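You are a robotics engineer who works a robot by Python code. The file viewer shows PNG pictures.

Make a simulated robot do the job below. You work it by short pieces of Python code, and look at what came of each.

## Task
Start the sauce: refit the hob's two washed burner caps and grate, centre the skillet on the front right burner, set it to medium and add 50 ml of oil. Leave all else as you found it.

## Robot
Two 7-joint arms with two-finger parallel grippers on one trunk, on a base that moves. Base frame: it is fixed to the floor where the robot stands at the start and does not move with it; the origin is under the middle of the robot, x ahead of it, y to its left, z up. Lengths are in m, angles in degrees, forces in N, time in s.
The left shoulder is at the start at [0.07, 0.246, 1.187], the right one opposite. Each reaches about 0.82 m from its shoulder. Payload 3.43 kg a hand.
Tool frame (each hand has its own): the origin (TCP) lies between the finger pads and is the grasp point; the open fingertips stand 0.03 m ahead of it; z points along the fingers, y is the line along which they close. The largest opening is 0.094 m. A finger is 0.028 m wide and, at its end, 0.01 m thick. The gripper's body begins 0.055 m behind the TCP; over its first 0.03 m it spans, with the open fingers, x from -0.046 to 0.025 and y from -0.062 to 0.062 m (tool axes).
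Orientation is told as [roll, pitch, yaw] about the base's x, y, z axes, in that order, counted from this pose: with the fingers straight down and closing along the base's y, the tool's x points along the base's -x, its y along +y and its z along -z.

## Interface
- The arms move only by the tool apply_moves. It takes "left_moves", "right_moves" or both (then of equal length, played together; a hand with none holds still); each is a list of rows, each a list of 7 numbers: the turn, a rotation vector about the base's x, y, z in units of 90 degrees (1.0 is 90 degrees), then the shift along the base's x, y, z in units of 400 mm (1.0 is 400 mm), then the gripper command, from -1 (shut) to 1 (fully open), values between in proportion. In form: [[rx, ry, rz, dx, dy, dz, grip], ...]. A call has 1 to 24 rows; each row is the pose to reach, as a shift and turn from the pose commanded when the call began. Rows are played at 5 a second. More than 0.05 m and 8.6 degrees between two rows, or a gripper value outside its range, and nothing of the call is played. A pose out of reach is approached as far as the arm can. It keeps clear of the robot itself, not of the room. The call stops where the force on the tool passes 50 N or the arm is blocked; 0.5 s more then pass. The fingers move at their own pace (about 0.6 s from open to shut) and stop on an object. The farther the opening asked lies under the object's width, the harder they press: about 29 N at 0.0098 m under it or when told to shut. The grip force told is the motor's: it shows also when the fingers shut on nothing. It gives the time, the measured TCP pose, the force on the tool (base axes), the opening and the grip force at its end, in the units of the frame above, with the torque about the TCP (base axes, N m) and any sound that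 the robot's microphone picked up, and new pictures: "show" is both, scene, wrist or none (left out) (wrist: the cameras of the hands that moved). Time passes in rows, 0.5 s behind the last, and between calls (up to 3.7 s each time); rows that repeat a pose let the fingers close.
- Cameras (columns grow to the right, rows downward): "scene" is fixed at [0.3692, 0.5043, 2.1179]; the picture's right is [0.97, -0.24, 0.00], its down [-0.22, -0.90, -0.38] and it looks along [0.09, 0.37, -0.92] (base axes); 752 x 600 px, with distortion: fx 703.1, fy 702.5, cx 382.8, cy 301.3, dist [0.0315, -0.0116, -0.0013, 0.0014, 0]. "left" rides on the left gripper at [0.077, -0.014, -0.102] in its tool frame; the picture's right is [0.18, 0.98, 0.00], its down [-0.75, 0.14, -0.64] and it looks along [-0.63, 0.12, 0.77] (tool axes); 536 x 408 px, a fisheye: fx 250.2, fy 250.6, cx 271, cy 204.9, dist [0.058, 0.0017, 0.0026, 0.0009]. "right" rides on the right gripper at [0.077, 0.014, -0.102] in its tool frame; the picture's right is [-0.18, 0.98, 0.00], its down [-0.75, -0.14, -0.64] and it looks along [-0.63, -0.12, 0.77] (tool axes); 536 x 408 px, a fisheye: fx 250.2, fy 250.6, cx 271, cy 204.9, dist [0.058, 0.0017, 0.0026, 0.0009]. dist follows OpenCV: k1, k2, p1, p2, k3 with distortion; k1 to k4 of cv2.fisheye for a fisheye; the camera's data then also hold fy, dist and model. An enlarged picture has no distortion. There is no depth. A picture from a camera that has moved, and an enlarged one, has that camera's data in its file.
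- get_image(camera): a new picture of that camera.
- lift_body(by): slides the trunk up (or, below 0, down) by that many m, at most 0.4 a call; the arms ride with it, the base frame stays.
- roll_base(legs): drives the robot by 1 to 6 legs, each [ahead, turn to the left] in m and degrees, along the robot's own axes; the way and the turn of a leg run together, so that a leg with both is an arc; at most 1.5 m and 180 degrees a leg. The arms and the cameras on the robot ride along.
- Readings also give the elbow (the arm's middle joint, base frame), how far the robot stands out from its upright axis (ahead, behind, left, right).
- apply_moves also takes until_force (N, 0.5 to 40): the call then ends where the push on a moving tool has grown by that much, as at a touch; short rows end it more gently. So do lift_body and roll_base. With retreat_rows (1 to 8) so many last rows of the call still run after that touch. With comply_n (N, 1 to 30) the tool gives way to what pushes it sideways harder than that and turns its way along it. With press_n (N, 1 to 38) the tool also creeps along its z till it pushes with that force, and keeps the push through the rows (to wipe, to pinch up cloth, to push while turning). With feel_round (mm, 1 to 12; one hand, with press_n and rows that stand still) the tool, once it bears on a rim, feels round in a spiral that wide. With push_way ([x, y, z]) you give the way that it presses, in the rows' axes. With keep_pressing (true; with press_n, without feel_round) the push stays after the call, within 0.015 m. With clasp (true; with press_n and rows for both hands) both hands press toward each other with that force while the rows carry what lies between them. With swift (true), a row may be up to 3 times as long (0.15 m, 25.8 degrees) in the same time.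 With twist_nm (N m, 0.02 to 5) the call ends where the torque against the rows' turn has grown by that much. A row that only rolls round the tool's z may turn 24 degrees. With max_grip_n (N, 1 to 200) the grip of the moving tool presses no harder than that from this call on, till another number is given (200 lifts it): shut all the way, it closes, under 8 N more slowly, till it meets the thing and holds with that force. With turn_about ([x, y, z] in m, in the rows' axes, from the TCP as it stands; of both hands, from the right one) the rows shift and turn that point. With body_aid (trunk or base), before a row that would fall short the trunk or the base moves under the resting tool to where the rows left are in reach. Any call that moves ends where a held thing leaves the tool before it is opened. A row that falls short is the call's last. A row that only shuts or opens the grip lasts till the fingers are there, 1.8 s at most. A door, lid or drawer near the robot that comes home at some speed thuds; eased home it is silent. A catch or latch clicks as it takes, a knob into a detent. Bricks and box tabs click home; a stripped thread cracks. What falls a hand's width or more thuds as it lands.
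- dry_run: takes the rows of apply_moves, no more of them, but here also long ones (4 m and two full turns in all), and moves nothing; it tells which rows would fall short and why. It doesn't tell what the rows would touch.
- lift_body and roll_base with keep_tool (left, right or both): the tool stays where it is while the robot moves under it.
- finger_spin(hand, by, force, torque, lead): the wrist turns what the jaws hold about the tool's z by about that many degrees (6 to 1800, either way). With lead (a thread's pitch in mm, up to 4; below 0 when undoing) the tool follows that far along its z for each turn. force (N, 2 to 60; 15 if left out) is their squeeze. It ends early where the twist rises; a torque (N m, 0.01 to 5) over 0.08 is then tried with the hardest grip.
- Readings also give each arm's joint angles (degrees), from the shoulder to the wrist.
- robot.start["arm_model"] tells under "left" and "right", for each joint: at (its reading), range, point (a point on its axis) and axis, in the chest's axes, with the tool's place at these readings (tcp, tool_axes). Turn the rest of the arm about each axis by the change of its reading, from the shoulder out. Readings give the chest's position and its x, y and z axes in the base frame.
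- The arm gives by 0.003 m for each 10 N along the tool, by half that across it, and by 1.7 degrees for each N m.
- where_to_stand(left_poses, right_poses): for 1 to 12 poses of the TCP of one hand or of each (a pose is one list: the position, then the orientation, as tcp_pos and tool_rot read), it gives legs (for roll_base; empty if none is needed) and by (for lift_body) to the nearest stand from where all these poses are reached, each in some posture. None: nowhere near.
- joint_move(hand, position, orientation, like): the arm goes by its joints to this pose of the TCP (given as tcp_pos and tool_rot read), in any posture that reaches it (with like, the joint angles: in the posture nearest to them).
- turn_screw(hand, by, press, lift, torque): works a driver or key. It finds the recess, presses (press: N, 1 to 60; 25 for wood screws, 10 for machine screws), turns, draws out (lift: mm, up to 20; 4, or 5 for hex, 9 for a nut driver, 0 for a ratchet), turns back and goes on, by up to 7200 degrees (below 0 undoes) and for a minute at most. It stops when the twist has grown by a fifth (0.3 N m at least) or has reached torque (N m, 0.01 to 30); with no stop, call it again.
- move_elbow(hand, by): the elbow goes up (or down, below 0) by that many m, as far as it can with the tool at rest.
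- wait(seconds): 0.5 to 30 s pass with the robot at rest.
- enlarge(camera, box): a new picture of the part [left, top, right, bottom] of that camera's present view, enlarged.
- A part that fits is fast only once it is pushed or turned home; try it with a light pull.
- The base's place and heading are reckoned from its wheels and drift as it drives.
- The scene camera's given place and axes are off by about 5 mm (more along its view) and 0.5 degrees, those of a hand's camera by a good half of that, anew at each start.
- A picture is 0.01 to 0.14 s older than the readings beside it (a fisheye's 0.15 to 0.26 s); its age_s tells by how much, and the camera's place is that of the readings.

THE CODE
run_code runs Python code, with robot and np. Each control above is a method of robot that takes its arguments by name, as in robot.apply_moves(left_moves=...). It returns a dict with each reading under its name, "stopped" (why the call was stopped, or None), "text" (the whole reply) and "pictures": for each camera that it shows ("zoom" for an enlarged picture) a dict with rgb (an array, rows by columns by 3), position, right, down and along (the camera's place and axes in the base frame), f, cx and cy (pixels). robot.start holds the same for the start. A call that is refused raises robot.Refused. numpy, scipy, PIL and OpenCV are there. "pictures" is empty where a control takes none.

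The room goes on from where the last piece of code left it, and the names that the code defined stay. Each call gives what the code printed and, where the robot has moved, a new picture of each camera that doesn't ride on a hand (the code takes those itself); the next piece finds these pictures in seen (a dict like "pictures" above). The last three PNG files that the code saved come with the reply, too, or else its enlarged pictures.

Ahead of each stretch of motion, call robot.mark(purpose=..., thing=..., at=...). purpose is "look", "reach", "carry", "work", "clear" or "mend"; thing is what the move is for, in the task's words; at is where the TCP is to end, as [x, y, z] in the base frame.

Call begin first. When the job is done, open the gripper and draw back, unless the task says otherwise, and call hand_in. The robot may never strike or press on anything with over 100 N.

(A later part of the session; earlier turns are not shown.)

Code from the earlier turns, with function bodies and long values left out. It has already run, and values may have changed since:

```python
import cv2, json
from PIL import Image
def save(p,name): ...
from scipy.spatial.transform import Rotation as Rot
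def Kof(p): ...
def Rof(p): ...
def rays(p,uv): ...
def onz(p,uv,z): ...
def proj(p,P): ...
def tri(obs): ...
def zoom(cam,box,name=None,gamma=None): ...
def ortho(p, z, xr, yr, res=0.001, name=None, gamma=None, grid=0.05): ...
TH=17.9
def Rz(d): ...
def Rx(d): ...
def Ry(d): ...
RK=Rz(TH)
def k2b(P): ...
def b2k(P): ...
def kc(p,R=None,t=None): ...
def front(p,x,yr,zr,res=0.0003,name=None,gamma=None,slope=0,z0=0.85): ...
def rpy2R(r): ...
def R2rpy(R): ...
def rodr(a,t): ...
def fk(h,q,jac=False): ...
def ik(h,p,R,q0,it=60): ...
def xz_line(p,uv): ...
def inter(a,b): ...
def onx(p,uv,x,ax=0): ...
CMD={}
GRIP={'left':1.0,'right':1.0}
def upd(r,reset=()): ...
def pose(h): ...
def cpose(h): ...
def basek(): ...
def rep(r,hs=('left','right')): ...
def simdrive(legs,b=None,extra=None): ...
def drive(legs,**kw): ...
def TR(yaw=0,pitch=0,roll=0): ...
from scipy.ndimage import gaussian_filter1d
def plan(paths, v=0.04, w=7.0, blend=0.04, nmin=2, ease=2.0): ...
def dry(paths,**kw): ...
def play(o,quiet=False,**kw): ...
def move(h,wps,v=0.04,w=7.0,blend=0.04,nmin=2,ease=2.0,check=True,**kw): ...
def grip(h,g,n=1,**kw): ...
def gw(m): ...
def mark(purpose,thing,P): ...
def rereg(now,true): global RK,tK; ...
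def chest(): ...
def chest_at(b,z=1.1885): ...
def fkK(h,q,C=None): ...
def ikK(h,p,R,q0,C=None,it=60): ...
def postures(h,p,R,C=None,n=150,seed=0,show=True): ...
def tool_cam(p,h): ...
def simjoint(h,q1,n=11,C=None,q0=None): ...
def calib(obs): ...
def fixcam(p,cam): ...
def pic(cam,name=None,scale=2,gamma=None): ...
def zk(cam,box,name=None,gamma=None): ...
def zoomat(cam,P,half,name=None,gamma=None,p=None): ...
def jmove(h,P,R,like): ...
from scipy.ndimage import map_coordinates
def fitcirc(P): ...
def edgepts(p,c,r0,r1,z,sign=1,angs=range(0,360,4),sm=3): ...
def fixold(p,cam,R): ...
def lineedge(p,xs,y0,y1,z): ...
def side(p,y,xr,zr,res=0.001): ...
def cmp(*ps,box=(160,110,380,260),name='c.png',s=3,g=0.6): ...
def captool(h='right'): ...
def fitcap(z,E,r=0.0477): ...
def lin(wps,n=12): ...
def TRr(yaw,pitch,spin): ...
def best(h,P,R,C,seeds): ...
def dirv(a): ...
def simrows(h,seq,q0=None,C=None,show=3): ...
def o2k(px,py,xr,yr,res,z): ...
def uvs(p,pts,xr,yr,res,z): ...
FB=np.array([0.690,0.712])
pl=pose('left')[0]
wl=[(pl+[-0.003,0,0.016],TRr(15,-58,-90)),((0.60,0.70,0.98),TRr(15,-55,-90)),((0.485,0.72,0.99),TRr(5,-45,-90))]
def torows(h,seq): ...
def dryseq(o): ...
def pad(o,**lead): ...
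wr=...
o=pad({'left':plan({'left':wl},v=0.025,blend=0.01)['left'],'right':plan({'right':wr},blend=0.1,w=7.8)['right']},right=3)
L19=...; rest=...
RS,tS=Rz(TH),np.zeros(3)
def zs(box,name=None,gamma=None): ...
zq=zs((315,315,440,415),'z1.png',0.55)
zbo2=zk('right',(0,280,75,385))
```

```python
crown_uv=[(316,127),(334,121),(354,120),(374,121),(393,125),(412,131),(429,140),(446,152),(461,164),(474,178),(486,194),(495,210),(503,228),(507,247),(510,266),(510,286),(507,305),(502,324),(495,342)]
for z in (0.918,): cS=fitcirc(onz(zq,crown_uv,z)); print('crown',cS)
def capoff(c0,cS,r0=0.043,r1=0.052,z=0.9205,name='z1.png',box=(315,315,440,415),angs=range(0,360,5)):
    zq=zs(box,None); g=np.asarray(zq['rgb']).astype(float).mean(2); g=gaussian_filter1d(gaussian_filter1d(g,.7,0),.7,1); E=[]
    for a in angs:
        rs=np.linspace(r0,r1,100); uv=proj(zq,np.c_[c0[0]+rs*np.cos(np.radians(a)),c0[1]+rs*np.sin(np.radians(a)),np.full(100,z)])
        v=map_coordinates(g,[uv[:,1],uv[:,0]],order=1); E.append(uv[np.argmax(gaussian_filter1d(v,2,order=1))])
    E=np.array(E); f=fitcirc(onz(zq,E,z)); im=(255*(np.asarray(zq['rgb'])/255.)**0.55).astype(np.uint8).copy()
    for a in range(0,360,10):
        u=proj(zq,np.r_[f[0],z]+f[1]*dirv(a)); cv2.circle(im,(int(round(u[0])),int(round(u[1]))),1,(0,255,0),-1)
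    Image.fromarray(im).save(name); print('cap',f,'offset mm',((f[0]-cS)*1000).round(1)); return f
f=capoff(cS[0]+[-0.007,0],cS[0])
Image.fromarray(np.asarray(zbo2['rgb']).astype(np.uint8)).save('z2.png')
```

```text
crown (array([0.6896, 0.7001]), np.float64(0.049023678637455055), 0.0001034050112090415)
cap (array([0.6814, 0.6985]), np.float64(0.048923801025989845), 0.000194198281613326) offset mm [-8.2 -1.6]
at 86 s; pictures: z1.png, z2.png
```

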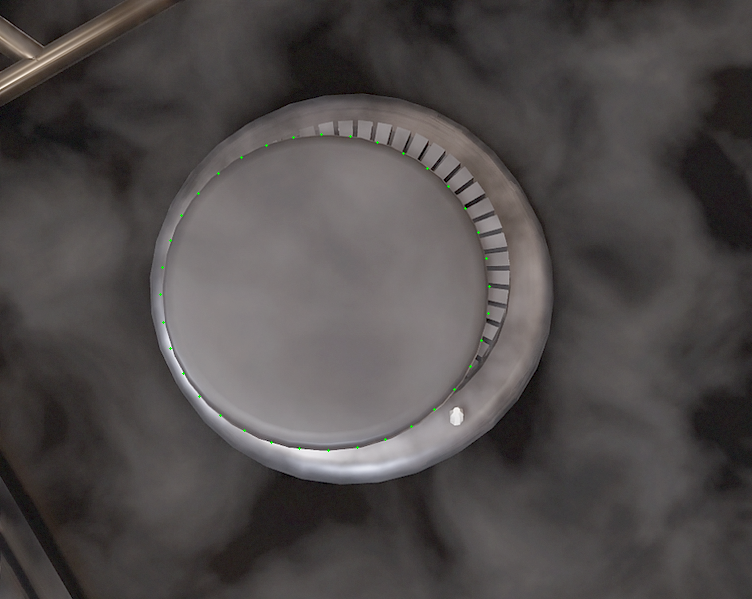

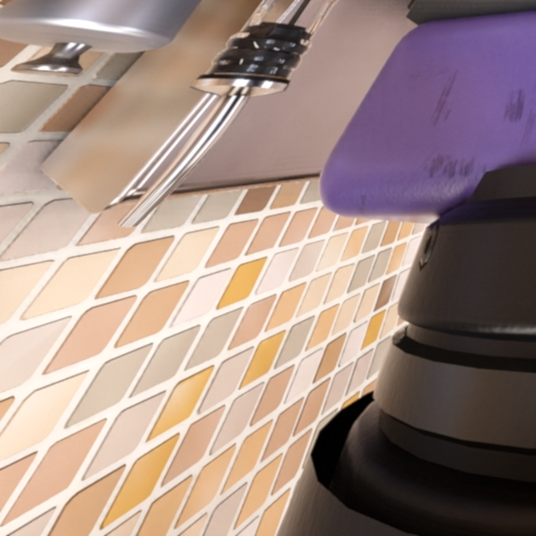

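```python
upd({},('left',))
RL=TRr(11,-55,-90); PN=lambda s,z=0.9438: np.r_[FB,z]+(s-0.0693)*dirv(11)
mark('mend','large burner cap',PN(0))
ol=plan({'left':[(PN(-0.05,0.965),RL),(PN(-0.016),RL)]},v=0.022,blend=0.02)['left']
ol+=[(PN(s),RL,-1) for s in np.linspace(-0.016,-0.0035,6)[1:]]
o=pad({'left':ol,'right':rest}); assert dryseq(o)
r=play(o)
L20=pic('left'); zl5=zoomat('left',np.r_[FB,0.92]-0.02*dirv(11),75,'z2.png',0.5,L20)
f=capoff(cS[0]+[-0.004,0],cS[0],0.042,0.055,angs=range(-140,150,5))
R20=pic('right','r.png')
```

```text
dry 15 rows: every row is in reach
t 90.3 stopped: None | base K [ 0.2566  0.3575 60.9823] chest z 1.1879
  * left joints allow a turn about the tool's z of [50.0, -280.0]
  * right joints allow a turn about the tool's z of [260.0, -80.0]
  * stops so far 1
  left K [0.6193 0.698  0.9434] rpy [-54.9  -0.2 101.1] F [0.06 0.29 1.  ] M [-0.006 -0.029  0.01 ] gap 0.0 gf 23.1
     q [112.9, -3.1, 47.8, 103.1, 5.4, 36.1, 21.1] elbow [0.2377 0.757  1.2809]
  right K [0.7503 0.0188 1.0715] rpy [ -0.1 -26.9 -10. ] F [ 0.7  -0.56 -0.4 ] M [0.004 0.02  0.01 ] gap 0.0937 gf 0.0
     q [154.9, 23.6, -122.9, 131.2, 94.8, -65.0, -87.7] elbow [0.6732 0.3127 1.427 ]
cap (array([0.6907, 0.6994]), np.float64(0.04891483243403815), 0.0001836804153532469) offset mm [ 1.1 -0.7]
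at 90 s; pictures: scene, z2.png, z1.png, r.png
```

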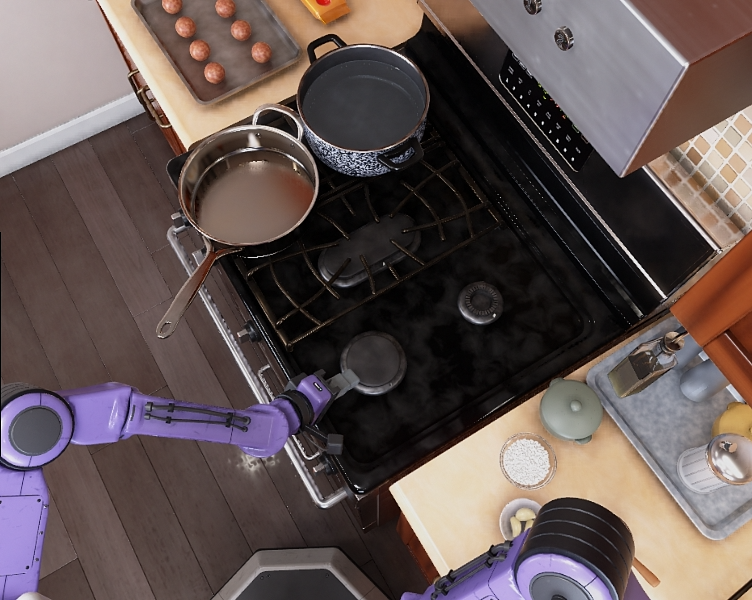

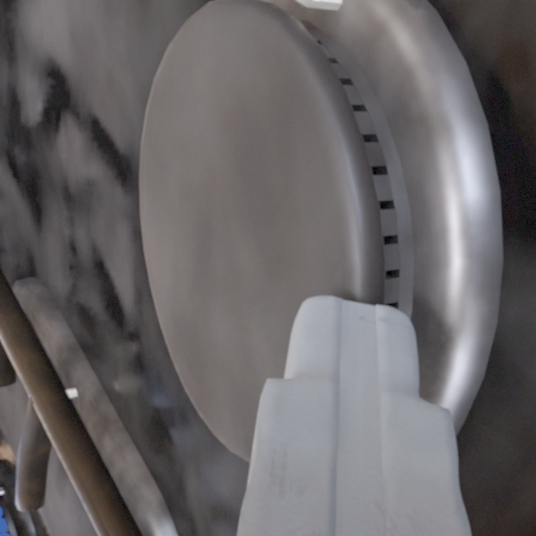

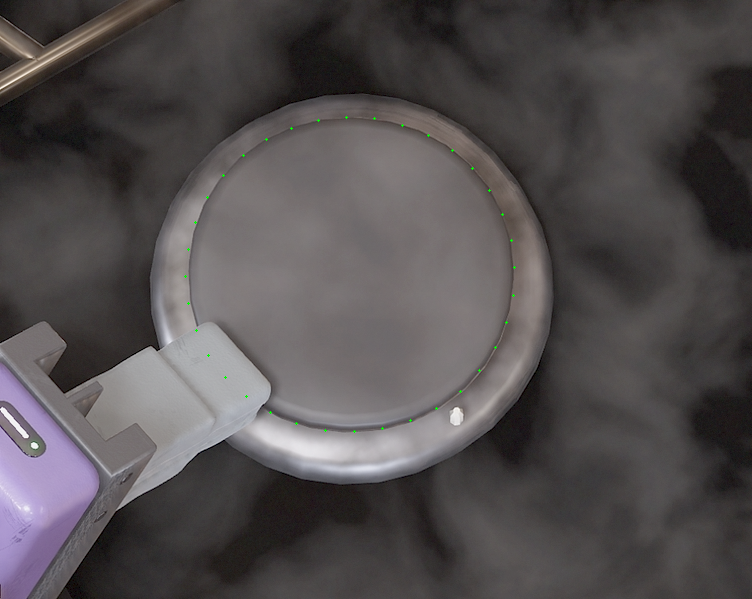

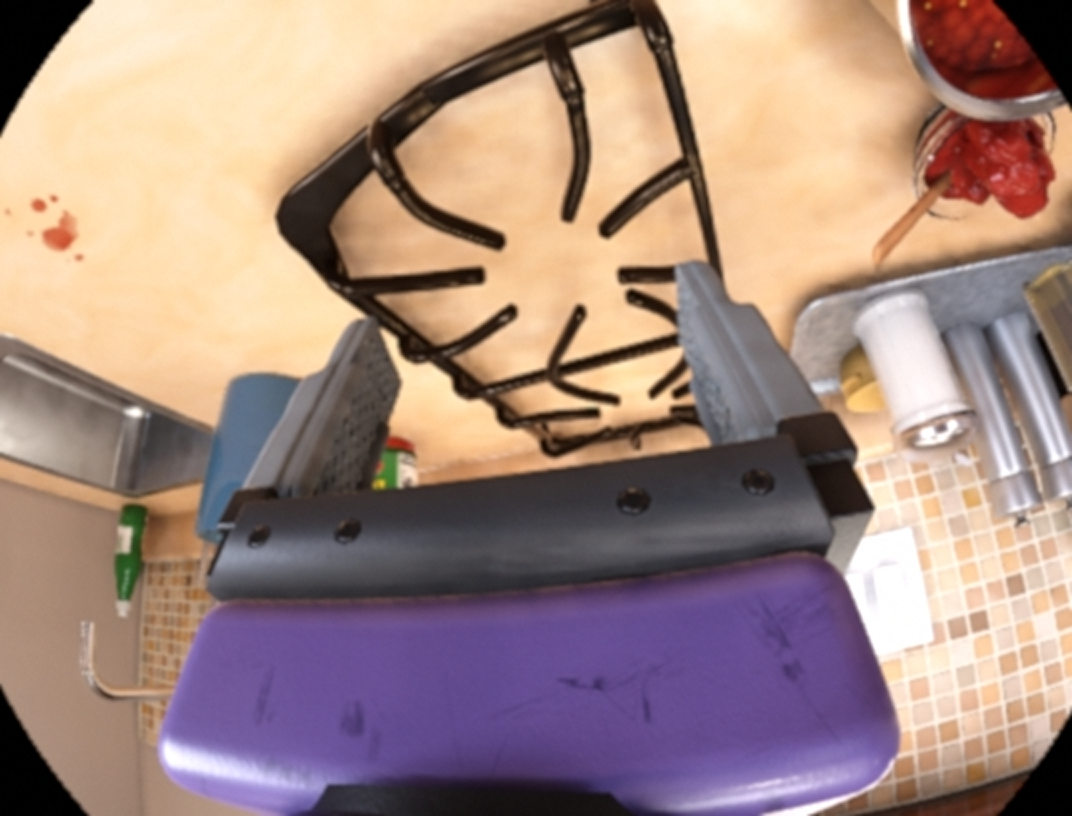

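```python
zg1=zk('right',(130,0,380,240))
ortho(zg1,0.945,(0.65,1.3),(-0.25,0.2),0.0007,'o1.png',0.6,0.05);
mark('reach','small burner cap',(0.68,0.04,0.945))
ol=plan({'left':[(PN(-0.02,0.948),RL),((0.49,0.67,0.985),TRr(0,-45,-90))]},v=0.025,blend=0.01)['left']
orr=plan({'right':[((0.685,0.04,1.0),TR(-15),gw(0.085))]},v=0.02,w=5)['right']
o=pad({'left':ol,'right':orr}); assert dryseq(o); r=play(o)
R21=pic('right','r.png'); z21=zoomat('right',(0.68,0.04,0.917),60,None,None,R21)
ortho(z21,0.9165,(0.6,0.78),(-0.05,0.13),0.0003,'o2.png',0.6,0.02);
```

```text
dry 8 rows: every row is in reach
t 92.3 stopped: None | base K [ 0.2566  0.3575 60.9823] chest z 1.1877
  * left joints allow a turn about the tool's z of [140.0, -320.0]
  * right joints allow a turn about the tool's z of [240.0, -110.0]
  * stops so far 1
  left K [0.492  0.6693 0.9833] rpy [-44.8   0.1  90.1] F [-0.51  0.01 -0.6 ] M [-0.002 -0.01  -0.01 ] gap 0.0 gf 22.8
     q [132.9, 11.7, 43.1, 129.8, 12.1, 22.9, 18.8] elbow [0.1468 0.7529 1.3681]
  right K [0.6864 0.039  1.0021] rpy [  0.    0.2 -15. ] F [ 0.28 -1.08  0.1 ] M [-0.029  0.006  0.01 ] gap 0.085 gf 0.1
     q [143.9, 34.2, -112.7, 130.7, 79.2, -63.7, -71.3] elbow [0.7265 0.3152 1.375 ]
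at 92 s; pictures: scene, o1.png, r.png, o2.png
```

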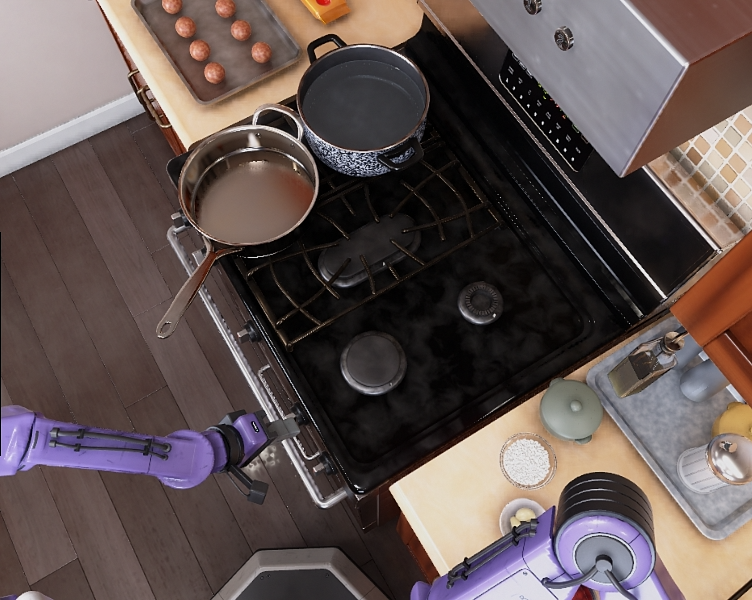

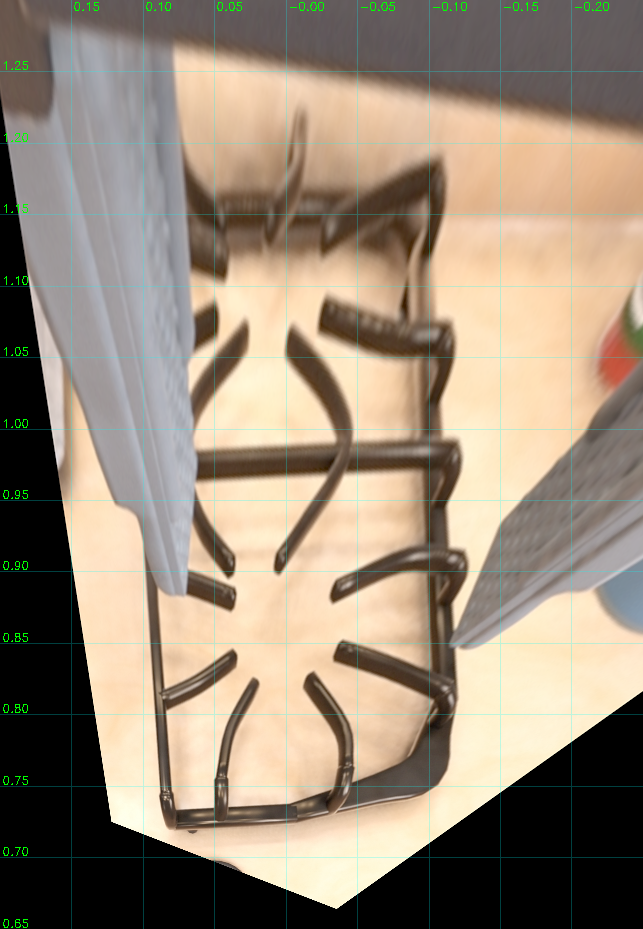

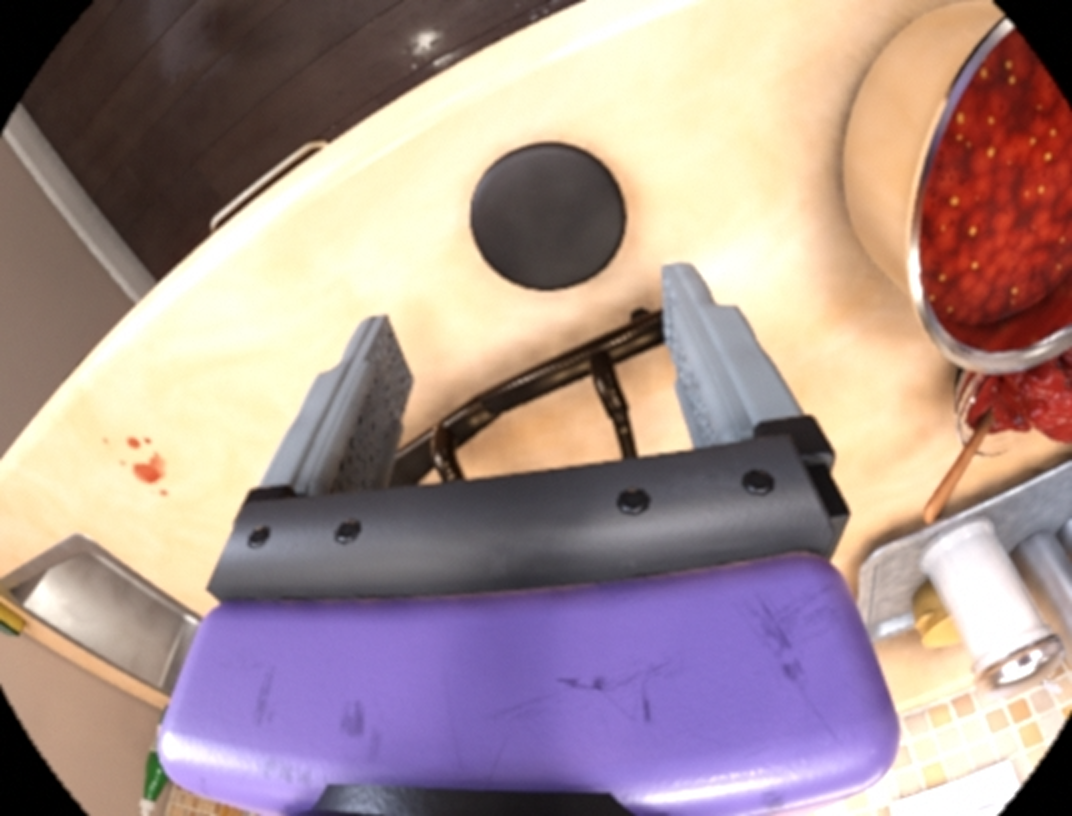

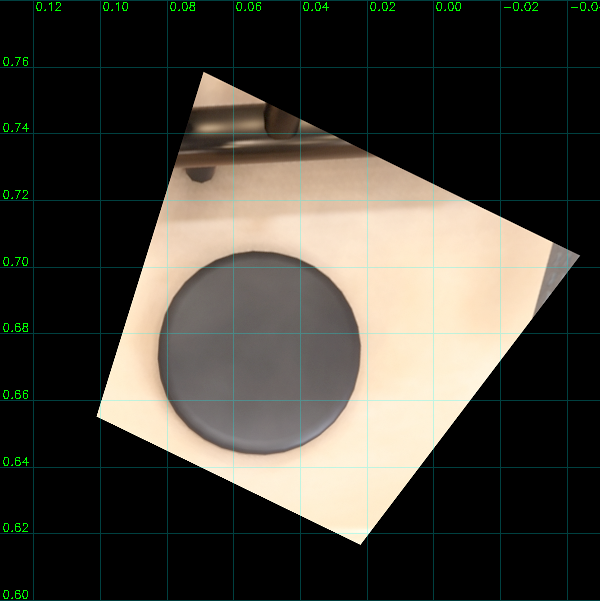

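```python
print('can',onz(R21,(423,85),0.914),onz(R21,(457,120),0.98))
P=np.array([0.675,0.0515,0.9445]); mark('reach','small burner cap',P); g=gw(0.078)
r=move('right',[(P+[0,0,0.02],TR(-15),g),(P+[0,0,0.005],TR(-15),g)],v=0.015,blend=0.01)
r=play({'right':[(P+[0,0,dz],TR(-15),g) for dz in np.arange(0.003,-0.006,-0.0015)]},until_force=3)
R22=pic('right'); z22=zoomat('right',(0.675,0.05,0.917),85,'z1.png',0.7,R22)
print(fitcirc(onz(z22,edgepts(z22,(0.675,0.052),0.024,0.036,0.9165),0.9165)))
```

```text
can [0.7007 0.1736 0.914 ] [0.7    0.1603 0.98  ]
dry 6 rows: every row is in reach
t 93.9 stopped: None | base K [ 0.2566  0.3575 60.9823] chest z 1.1879
  * right joints allow a turn about the tool's z of [250.0, -90.0]
  * stops so far 1
  right K [0.6754 0.0508 0.9515] rpy [  0.    0.2 -15. ] F [ 0.68 -0.15 -1.  ] M [ 0.006  0.029 -0.01 ] gap 0.0782 gf 0.0
     q [146.0, 39.2, -107.2, 133.4, 85.4, -54.5, -81.0] elbow [0.7393 0.2955 1.3641]
t 95.8 stopped: stopped in row 7 (right hand): the force on the tool changed by as much as was asked; the commanded pose now lies on the row's line, as far along as the tool got | base K [ 0.2566  0.3575 60.9823] chest z 1.1879
  * right joints allow a turn about the tool's z of [250.0, -90.0]
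  * stops so far 1
  * stopped in row 7 (right hand) the force on the tool changed by as much as was asked; the commanded pose now lies on the row's line, as far along as the tool got
  right K [0.6749 0.0505 0.9445] rpy [  0.1   0.1 -15. ] F [ 1.07  0.69 -0.4 ] M [ 0.008 -0.012  0.04 ] gap 0.0782 gf 0.0
     q [146.7, 40.4, -106.7, 133.1, 86.2, -53.2, -82.4] elbow [0.7372 0.2915 1.3614]
(array([0.6727, 0.0509]), np.float64(0.030805154139464382), 0.00016413277563457132)
at 96 s; pictures: scene, z1.png
```

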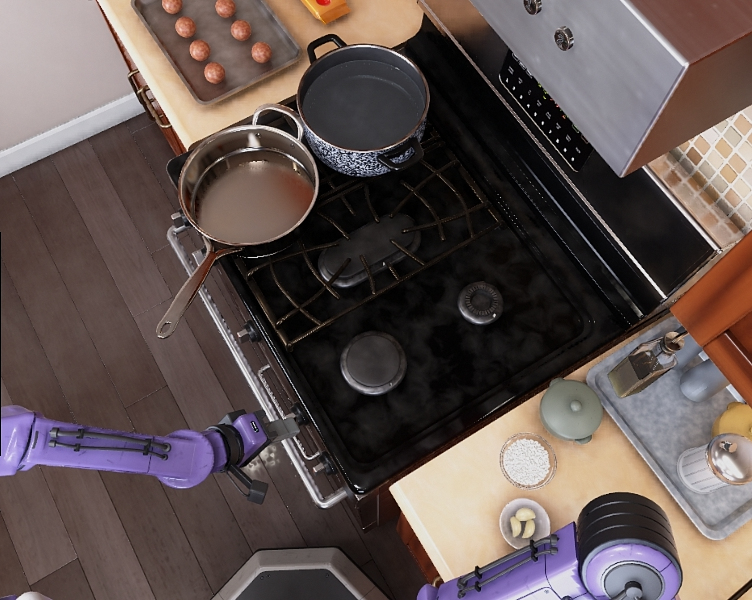

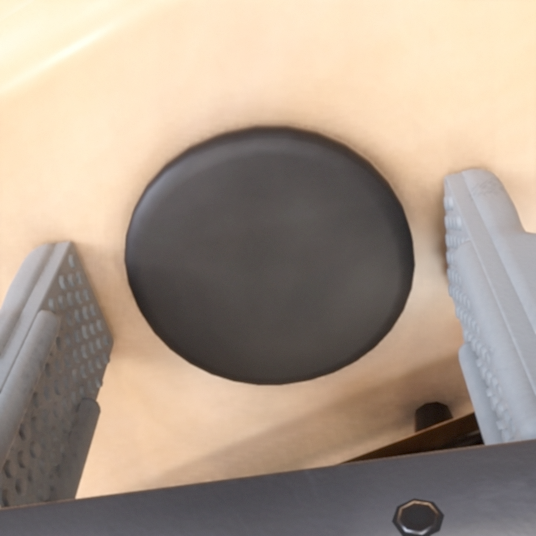

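```python
P=np.array([0.673,0.051,0.9442])
r=play({'right':[(P,TR(-15),gw(0.07)),(P,TR(-15),-1)]},max_grip_n=15)
R22=pic('right')
RB=np.array([0.917,0.709]); mark('carry','small burner cap',np.r_[RB,0.949])
r=move('right',[(P+[0.002,-0.002,0.02],TR(-15))],v=0.008)
R23=pic('right'); cmp(R22,R23,box=(160,90,380,240),g=0.8)
wr=[((0.72,0.04,1.05),TR(-10)),((0.85,0.18,1.075),TR(15)),((0.87,0.50,1.075),TR(55)),(np.r_[RB,0.99]+[-0.005,-0.05,0.04],TR(72)),(np.r_[RB,0.985],TR(75))]
o=plan({'right':wr},blend=0.08); simrows('right',o['right']); dryseq(o)
```

```text
t 96.8 stopped: None | base K [ 0.2566  0.3575 60.9823] chest z 1.1879
  * right joints allow a turn about the tool's z of [250.0, -90.0]
  * stops so far 1
  right K [0.6726 0.0511 0.9449] rpy [  0.1   0.1 -15. ] F [-0.34  0.79 -0.2 ] M [ 0.027 -0.016  0.02 ] gap 0.061 gf 8.7
     q [146.9, 40.4, -107.0, 133.3, 86.4, -53.2, -82.9] elbow [0.7378 0.2895 1.3586]
dry 5 rows: every row is in reach
t 98.3 stopped: None | base K [ 0.2566  0.3575 60.9823] chest z 1.1879
  * right joints allow a turn about the tool's z of [250.0, -90.0]
  * stops so far 1
  right K [0.6749 0.0492 0.9635] rpy [  0.1   0.1 -15. ] F [-0.02 -0.1  -0.2 ] M [ 0.006  0.029 -0.02 ] gap 0.061 gf 13.8
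     q [145.7, 37.5, -108.8, 133.4, 83.5, -56.4, -78.9] elbow [0.7351 0.3047 1.3696]
0 [0.679 0.048 0.973] q [ 145.   37. -109.  133.   82.  -58.  -78.] elbow [0.732 0.306 1.371] wrist [0.68  0.048 1.163] e 0.000
3 [0.734 0.06  1.046] q [ 141.   25. -110.  127.   74.  -71.  -63.] elbow [0.709 0.358 1.388] wrist [0.734 0.06  1.236] e 0.000
6 [0.81  0.138 1.067] q [137.  13. -98. 123.  73. -75. -56.] elbow [0.678 0.416 1.391] wrist [0.81  0.138 1.257] e 0.000
9 [0.853 0.237 1.075] q [135.   1. -86. 121.  73. -77. -51.] elbow [0.638 0.463 1.389] wrist [0.853 0.237 1.265] e 0.000
12 [0.861 0.353 1.075] q [134. -11. -74. 120.  75. -79. -47.] elbow [0.584 0.502 1.381] wrist [0.861 0.353 1.265] e 0.000
15 [0.869 0.468 1.074] q [138. -15. -58. 110.  69. -76. -40.] elbow [0.56  0.502 1.39 ] wrist [0.869 0.468 1.264] e 0.000
18 [0.891 0.578 1.053] q [130. -13. -50.  92.  70. -78. -35.] elbow [0.581 0.523 1.359] wrist [0.891 0.578 1.243] e 0.000
21 [0.913 0.679 1.009] q [117.  -7. -45.  66.  69. -82. -28.] elbow [0.624 0.541 1.299] wrist [0.913 0.679 1.199] e 0.000
23 [0.917 0.709 0.985] q [111.  -4. -44.  55.  69. -83. -24.] elbow [0.64  0.544 1.27 ] wrist [0.917 0.709 1.175] e 0.000
dry 24 rows: every row is in reach
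at 98 s; pictures: scene, c.png
```

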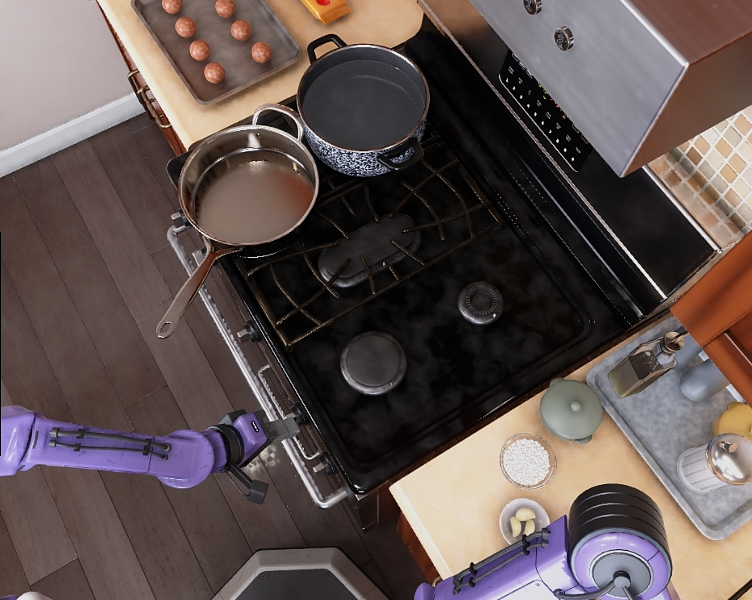

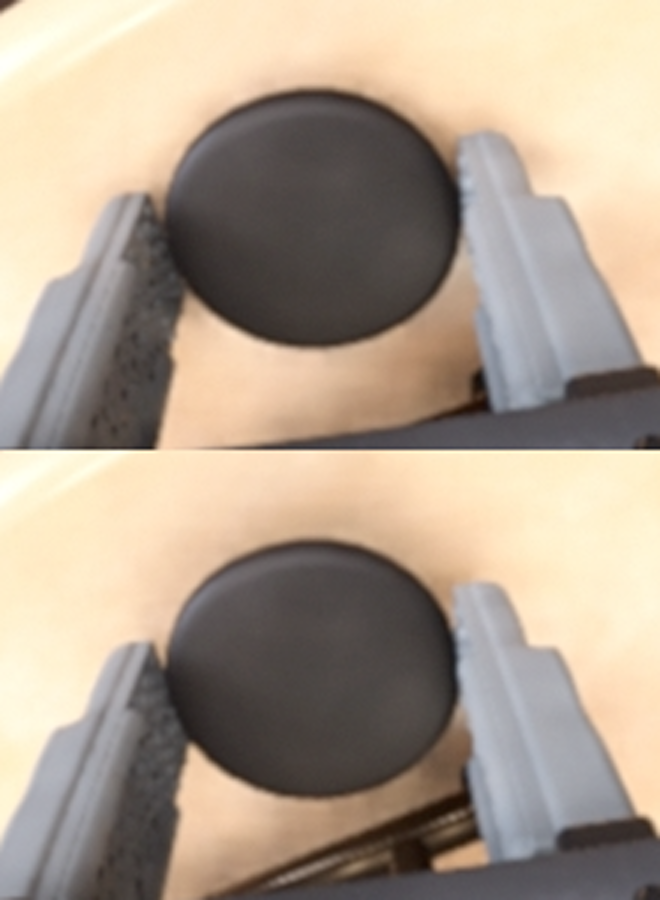

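```python
wr=[((0.72,0.04,1.05),TR(-10)),((0.85,0.18,1.075),TR(15)),((0.87,0.50,1.075),TR(55)),(np.r_[RB,0.99]+[-0.005,-0.05,0.045],TR(72)),(np.r_[RB,0.995],TR(75))]
o=plan({'right':wr},blend=0.08,v=0.042,ease=3); print(len(o['right'])); r=play(o)
R24=pic('right','r.png',2,0.6); z24=zk('right',(190,60,340,220),None)
ortho(z24,0.917,(0.84,1.0),(0.62,0.82),0.0002,'o1.png',0.5,0.02);
L24=pic('left'); zl24=zoomat('left',np.r_[RB,0.935],30,'z2.png',0.5,L24)
```

```text
24
t 103.5 stopped: None | base K [ 0.2566  0.3575 60.9823] chest z 1.189
  * right joints allow a turn about the tool's z of [190.0, -190.0]
  * stops so far 1
  right K [0.9162 0.7106 0.9952] rpy [-0.3 -0.4 75.1] F [-0.01 -0.51 -1.2 ] M [ 0.002  0.01  -0.02 ] gap 0.061 gf 14.1
     q [113.5, -2.8, -39.8, 56.2, 63.4, -81.4, -23.1] elbow [0.6427 0.5379 1.2813]
at 104 s; pictures: scene, r.png, o1.png, z2.png
```

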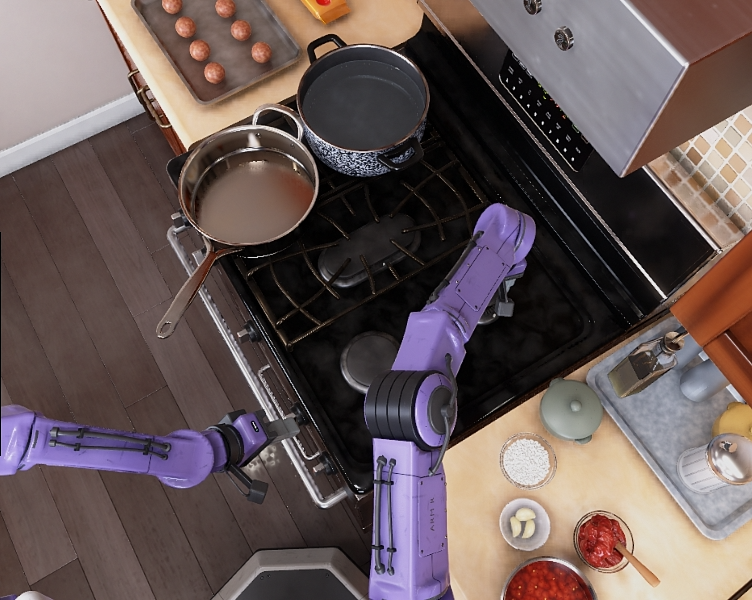

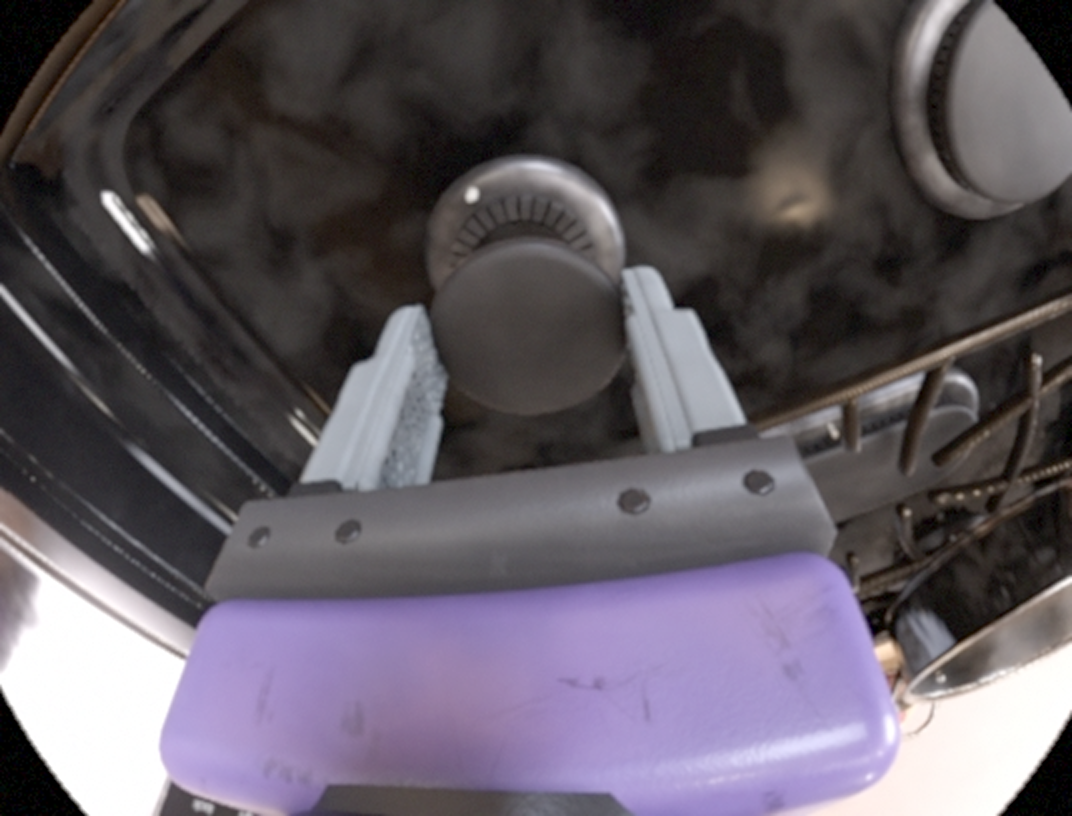

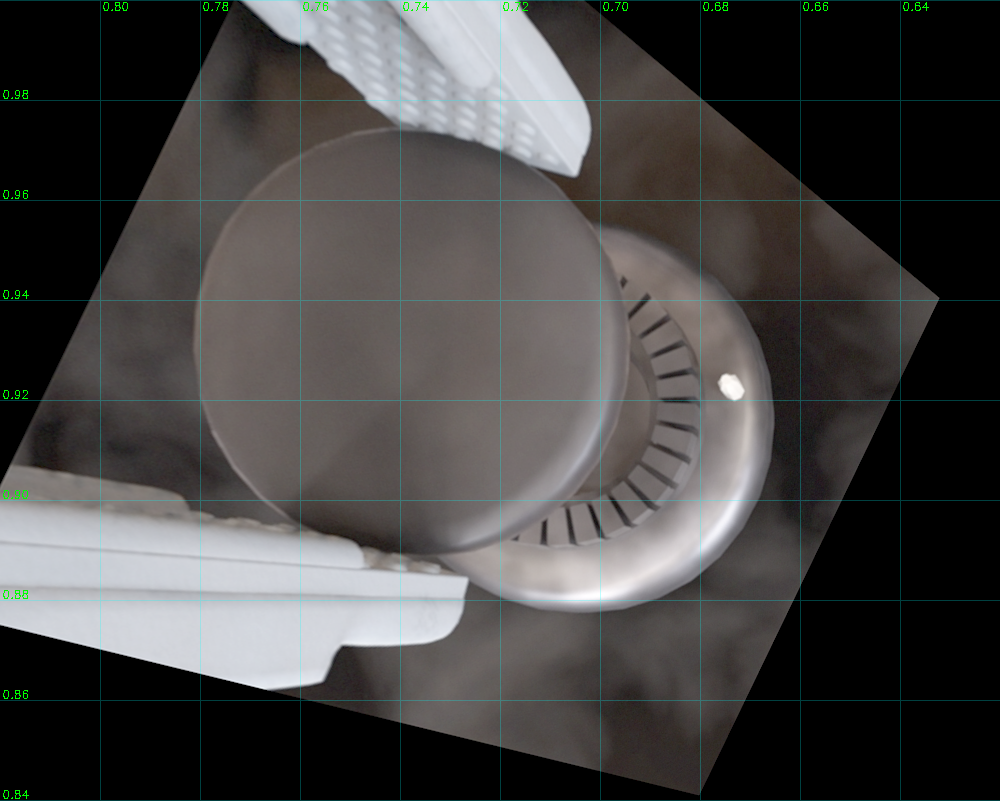

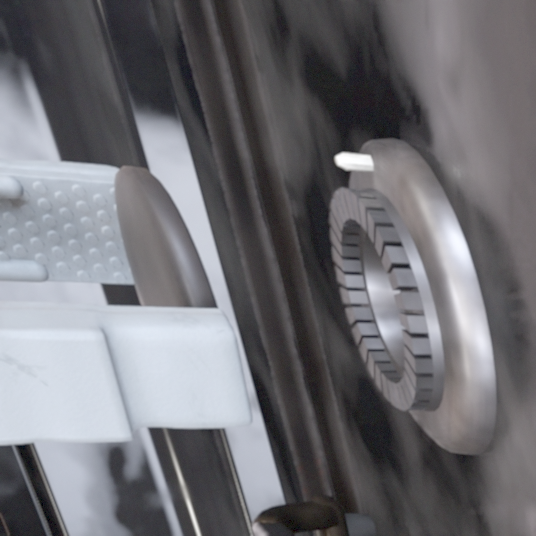

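```python
bx=((0.84,1.0),(0.62,0.82),0.0002,0.917)
uc=uvs(z24,[(626,278),(650,294),(670,316),(685,342),(692,371),(692,400),(687,430),(678,458),(663,482),(644,510),(618,527),(590,538),(573,544),(543,545)],*bx)
uc=uvs(z24,[(626,278),(650,294),(670,316),(684,343),(691,371),(692,401),(689,431),(680,460),(666,485),(648,507),(625,524),(600,537),(573,544),(543,545)],*bx)
for z in (0.915,0.918): print('crown',z,fitcirc(onz(z24,uc,z)))
up=uvs(z24,[(195,340),(400,127),(630,335),(425,554),(255,190),(550,180),(570,495),(260,495),(212,255),(320,142),(212,432)],*bx)
for z in (0.966,0.968): print('cap',z,fitcirc(onz(z24,up,z)))
```

```text
crown 0.915 (array([0.9206, 0.7113]), np.float64(0.029628263215134138), 0.0001727737771124345)
crown 0.918 (array([0.9199, 0.7102]), np.float64(0.029145733705655145), 0.00016995996230103998)
cap 0.966 (array([0.917, 0.711]), np.float64(0.031708017228999394), 0.0002804309691331261)
cap 0.968 (array([0.9164, 0.7099]), np.float64(0.031231942013996882), 0.00027622048087031295)
at 104 s; pictures: none, as the robot has not moved
```

```python
P=np.array([0.9205,0.7113,0.9485]); mark('carry','small burner cap',P)
r=move('right',[(P+[0,0,0.012],TR(75))],v=0.01,ease=3)
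R25=pic('right'); z25=zk('right',(190,70,340,220),None)
ortho(z25,0.917,(0.86,0.98),(0.65,0.79),0.00015,'o1.png',0.5,0.02);
zl24=zoomat('left',np.r_[RB,0.925],24,'z2.png',0.5)
```

```text
dry 6 rows: every row is in reach
t 105.3 stopped: None | base K [ 0.2566  0.3575 60.9823] chest z 1.189
  * right joints allow a turn about the tool's z of [190.0, -180.0]
  * stops so far 1
  right K [0.9192 0.7113 0.96  ] rpy [-0.3 -0.4 75.1] F [ 0.34  0.13 -0.7 ] M [-0.03  -0.045  0.01 ] gap 0.061 gf 13.4
     q [109.1, -1.4, -38.8, 53.5, 62.8, -78.4, -23.8] elbow [0.6512 0.5419 1.261 ]
at 105 s; pictures: scene, o1.png, z2.png
```

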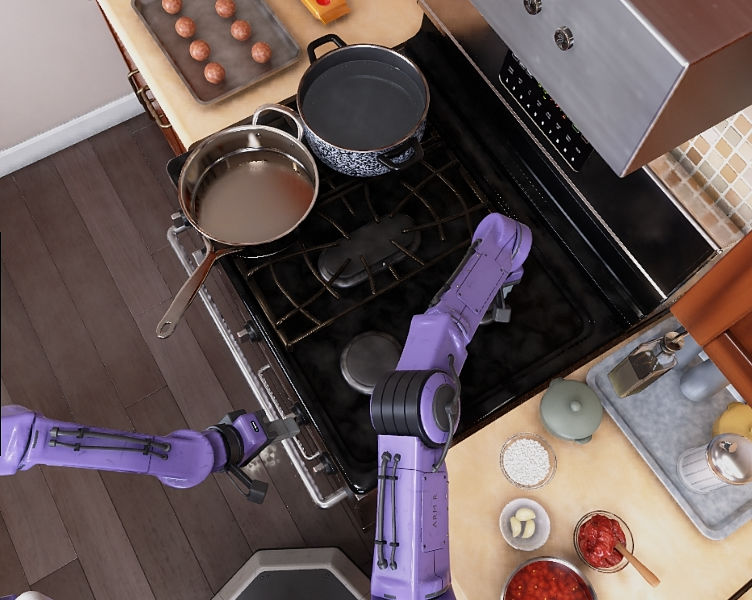

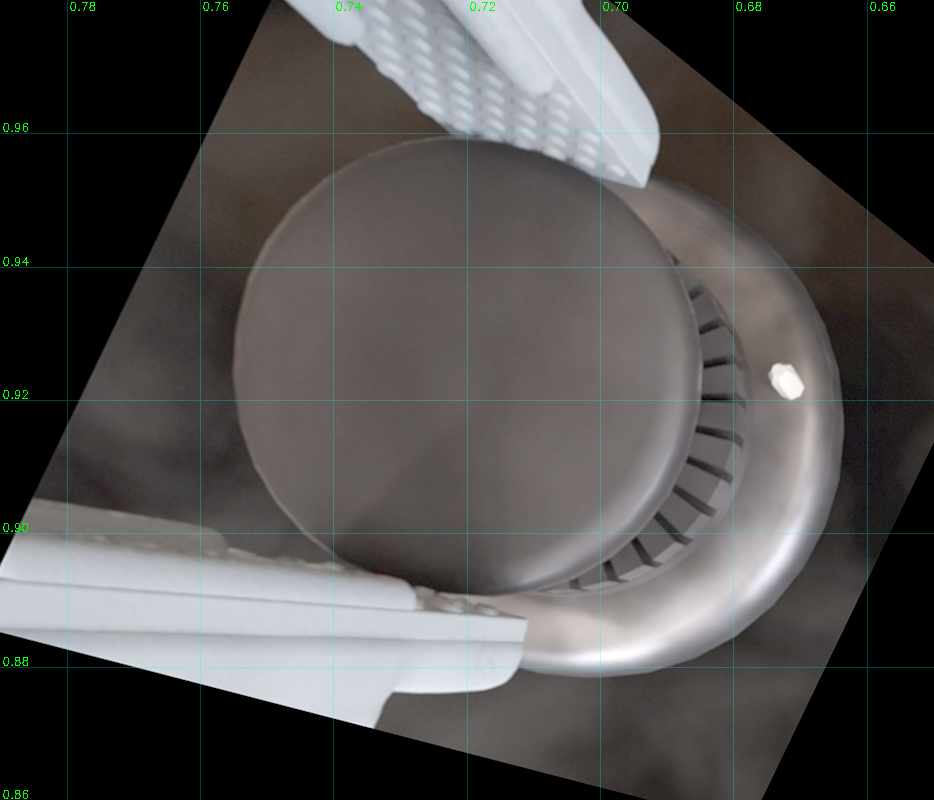

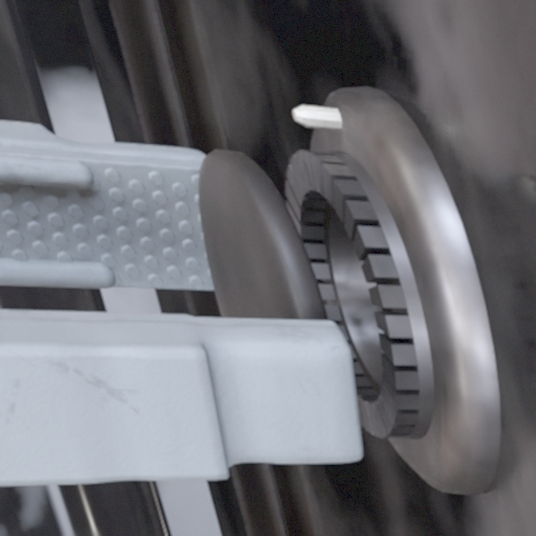

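```python
P=np.array([0.9208,0.7111,0.9485])
r=play({'right':[(P+[0,0,dz],TR(75),-1) for dz in [0.008,0.004,0.001]+list(np.arange(-0.001,-0.013,-0.002))]},until_force=3)
R25=pic('right'); z25=zk('right',(190,70,340,220),None)
ortho(z25,0.917,(0.86,0.98),(0.65,0.79),0.00015,'o1.png',0.5,0.02);
zl24=zoomat('left',np.r_[RB,0.92],24,'z2.png',0.5)
```

```text
t 107.1 stopped: stopped in row 6 (right hand): the force on the tool changed by as much as was asked; the commanded pose now lies on the row's line, as far along as the tool got | base K [ 0.2566  0.3575 60.9823] chest z 1.1889
  * right joints allow a turn about the tool's z of [190.0, -180.0]
  * stops so far 1
  * stopped in row 6 (right hand) the force on the tool changed by as much as was asked; the commanded pose now lies on the row's line, as far along as the tool got
  right K [0.9195 0.7115 0.9477] rpy [-0.2 -0.4 75.1] F [0.41 0.01 0.4 ] M [0.057 0.029 0.   ] gap 0.061 gf 13.8
     q [107.8, -0.9, -38.3, 52.9, 62.5, -77.3, -24.2] elbow [0.6547 0.5397 1.2553]
at 107 s; pictures: scene, o1.png, z2.png
```

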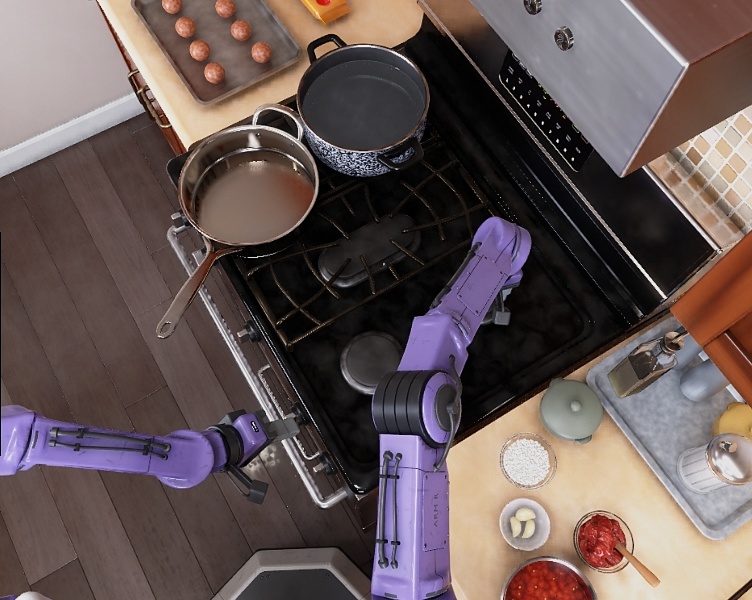

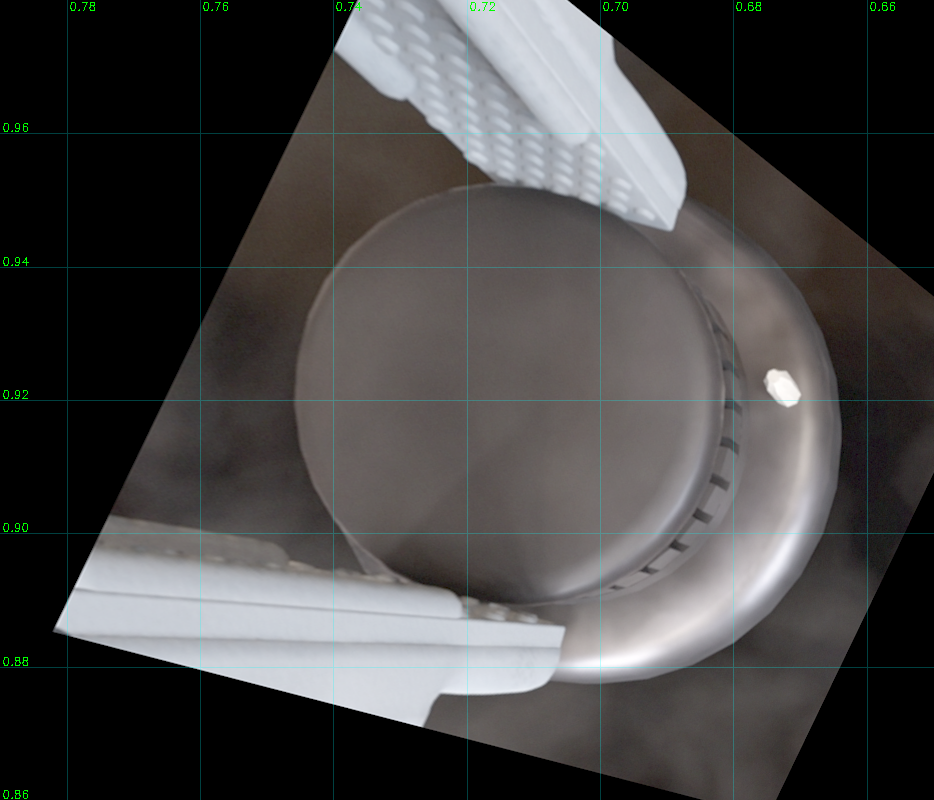

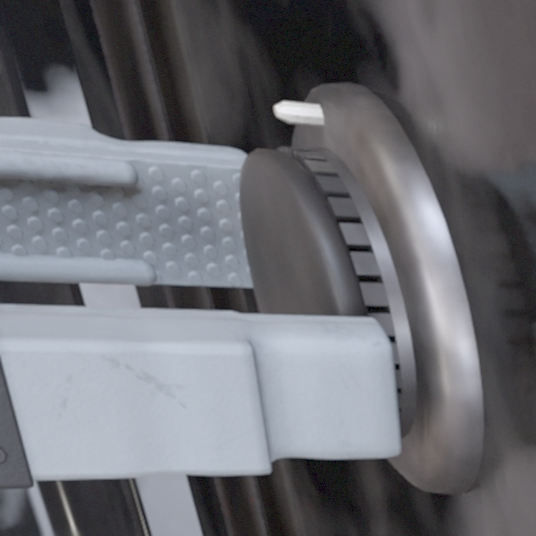

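```python
p,R=cpose('right'); mark('clear','small burner cap',p+[0,0,0.05])
r=play({'right':[(p,R,gw(0.078))]})
wr=[(p+[0,0,0.05],TR(75),gw(0.078)),((0.87,0.56,1.085),TR(45),gw(0.05)),((0.87,0.25,1.085),TR(-30),gw(0.04)),((0.92,0.03,1.07),TR(-80)),((0.968,-0.008,1.02),TR(-87.5))]
o=plan({'right':wr},blend=0.05,v=0.042,w=8,ease=2); simrows('right',o['right']); dryseq(o)
```

```text
t 107.6 stopped: None | base K [ 0.2566  0.3575 60.9823] chest z 1.189
  * left_mean force [-0.1, -0.09, 0.14]
  * right_mean force [-0.08, 0.06, 0.12]
  * right joints allow a turn about the tool's z of [190.0, -180.0]
  * stops so far 1
  right K [0.9196 0.7116 0.9474] rpy [-0.2 -0.4 75.1] F [-0.29  0.06 -0.1 ] M [ 0.039 -0.008 -0.02 ] gap 0.0781 gf 0.0
     q [107.8, -0.9, -38.3, 52.9, 62.5, -77.3, -24.2] elbow [0.6554 0.5422 1.2561]
0 [0.919 0.711 0.958] q [109.  -1. -38.  54.  62. -78. -24.] elbow [0.652 0.541 1.262] wrist [0.919 0.71  1.147] e 0.000
3 [0.9   0.652 1.032] q [125.  -8. -42.  76.  63. -78. -22.] elbow [0.61  0.528 1.337] wrist [0.9   0.652 1.222] e 0.000
6 [0.872 0.552 1.082] q [139. -14. -48.  99.  64. -77. -16.] elbow [0.562 0.501 1.392] wrist [0.872 0.552 1.272] e 0.000
9 [0.87  0.457 1.085] q [142. -13. -57. 111.  64. -75.  -8.] elbow [0.562 0.486 1.406] wrist [0.87  0.457 1.275] e 0.000
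12 [0.87  0.362 1.085] q [142.  -8. -68. 117.  64. -73.  -1.] elbow [0.584 0.47  1.413] wrist [0.87  0.362 1.275] e 0.000
15 [0.871 0.266 1.085] q [142.   1. -79. 118.  63. -73.   7.] elbow [0.622 0.445 1.414] wrist [0.871 0.266 1.275] e 0.000
18 [0.889 0.166 1.079] q [142.  16. -90. 109.  65. -74.  18.] elbow [0.682 0.395 1.401] wrist [0.889 0.166 1.269] e 0.000
21 [0.912 0.065 1.072] q [144.  34. -98.  93.  67. -79.  36.] elbow [0.73  0.325 1.374] wrist [0.912 0.065 1.262] e 0.000
24 [ 0.962 -0.003  1.026] q [145.  53. -99.  69.  69. -82.  54.] elbow [0.764 0.25  1.314] wrist [ 0.962 -0.003  1.216] e 0.000
25 [ 0.968 -0.008  1.02 ] q [145.  56. -99.  66.  69. -83.  56.] elbow [0.767 0.243 1.306] wrist [ 0.968 -0.008  1.21 ] e 0.000
dry 26 rows: every row is in reach
at 108 s; pictures: scene
```

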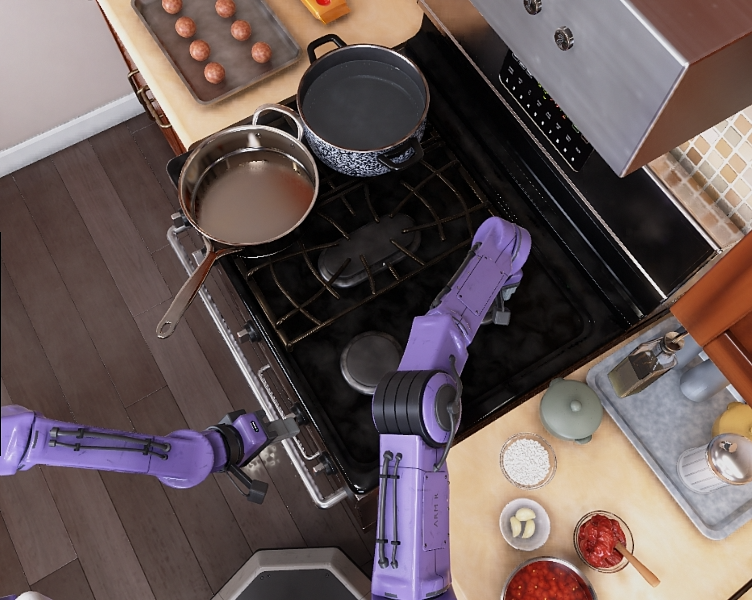

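```python
mark('reach','grate',(0.968,-0.008,0.962))
o=plan({'right':wr},blend=0.04,v=0.046,w=8.3,ease=1.5); print(len(o['right'])); r=play(o)
R26=pic('right','r.png',2,0.7)
ortho(R26,0.949,(0.65,1.3),(-0.25,0.2),0.0007,'o1.png',0.6,0.05);
zq=zs((330,255,520,405),'z1.png',0.5)
```

```text
24
t 113.0 stopped: None | base K [ 0.2566  0.3575 60.9823] chest z 1.1891
  * right joints allow a turn about the tool's z of [110.0, -230.0]
  * stops so far 1
  right K [ 0.9694 -0.0069  1.0184] rpy [  0.    0.3 -87.8] F [-0.39  0.08 -0.2 ] M [-0.04  -0.043  0.06 ] gap 0.0405 gf 0.2
     q [148.6, 55.9, -99.0, 65.3, 65.7, -81.9, 57.8] elbow [0.7622 0.2342 1.3112]
at 113 s; pictures: scene, r.png, o1.png, z1.png
```

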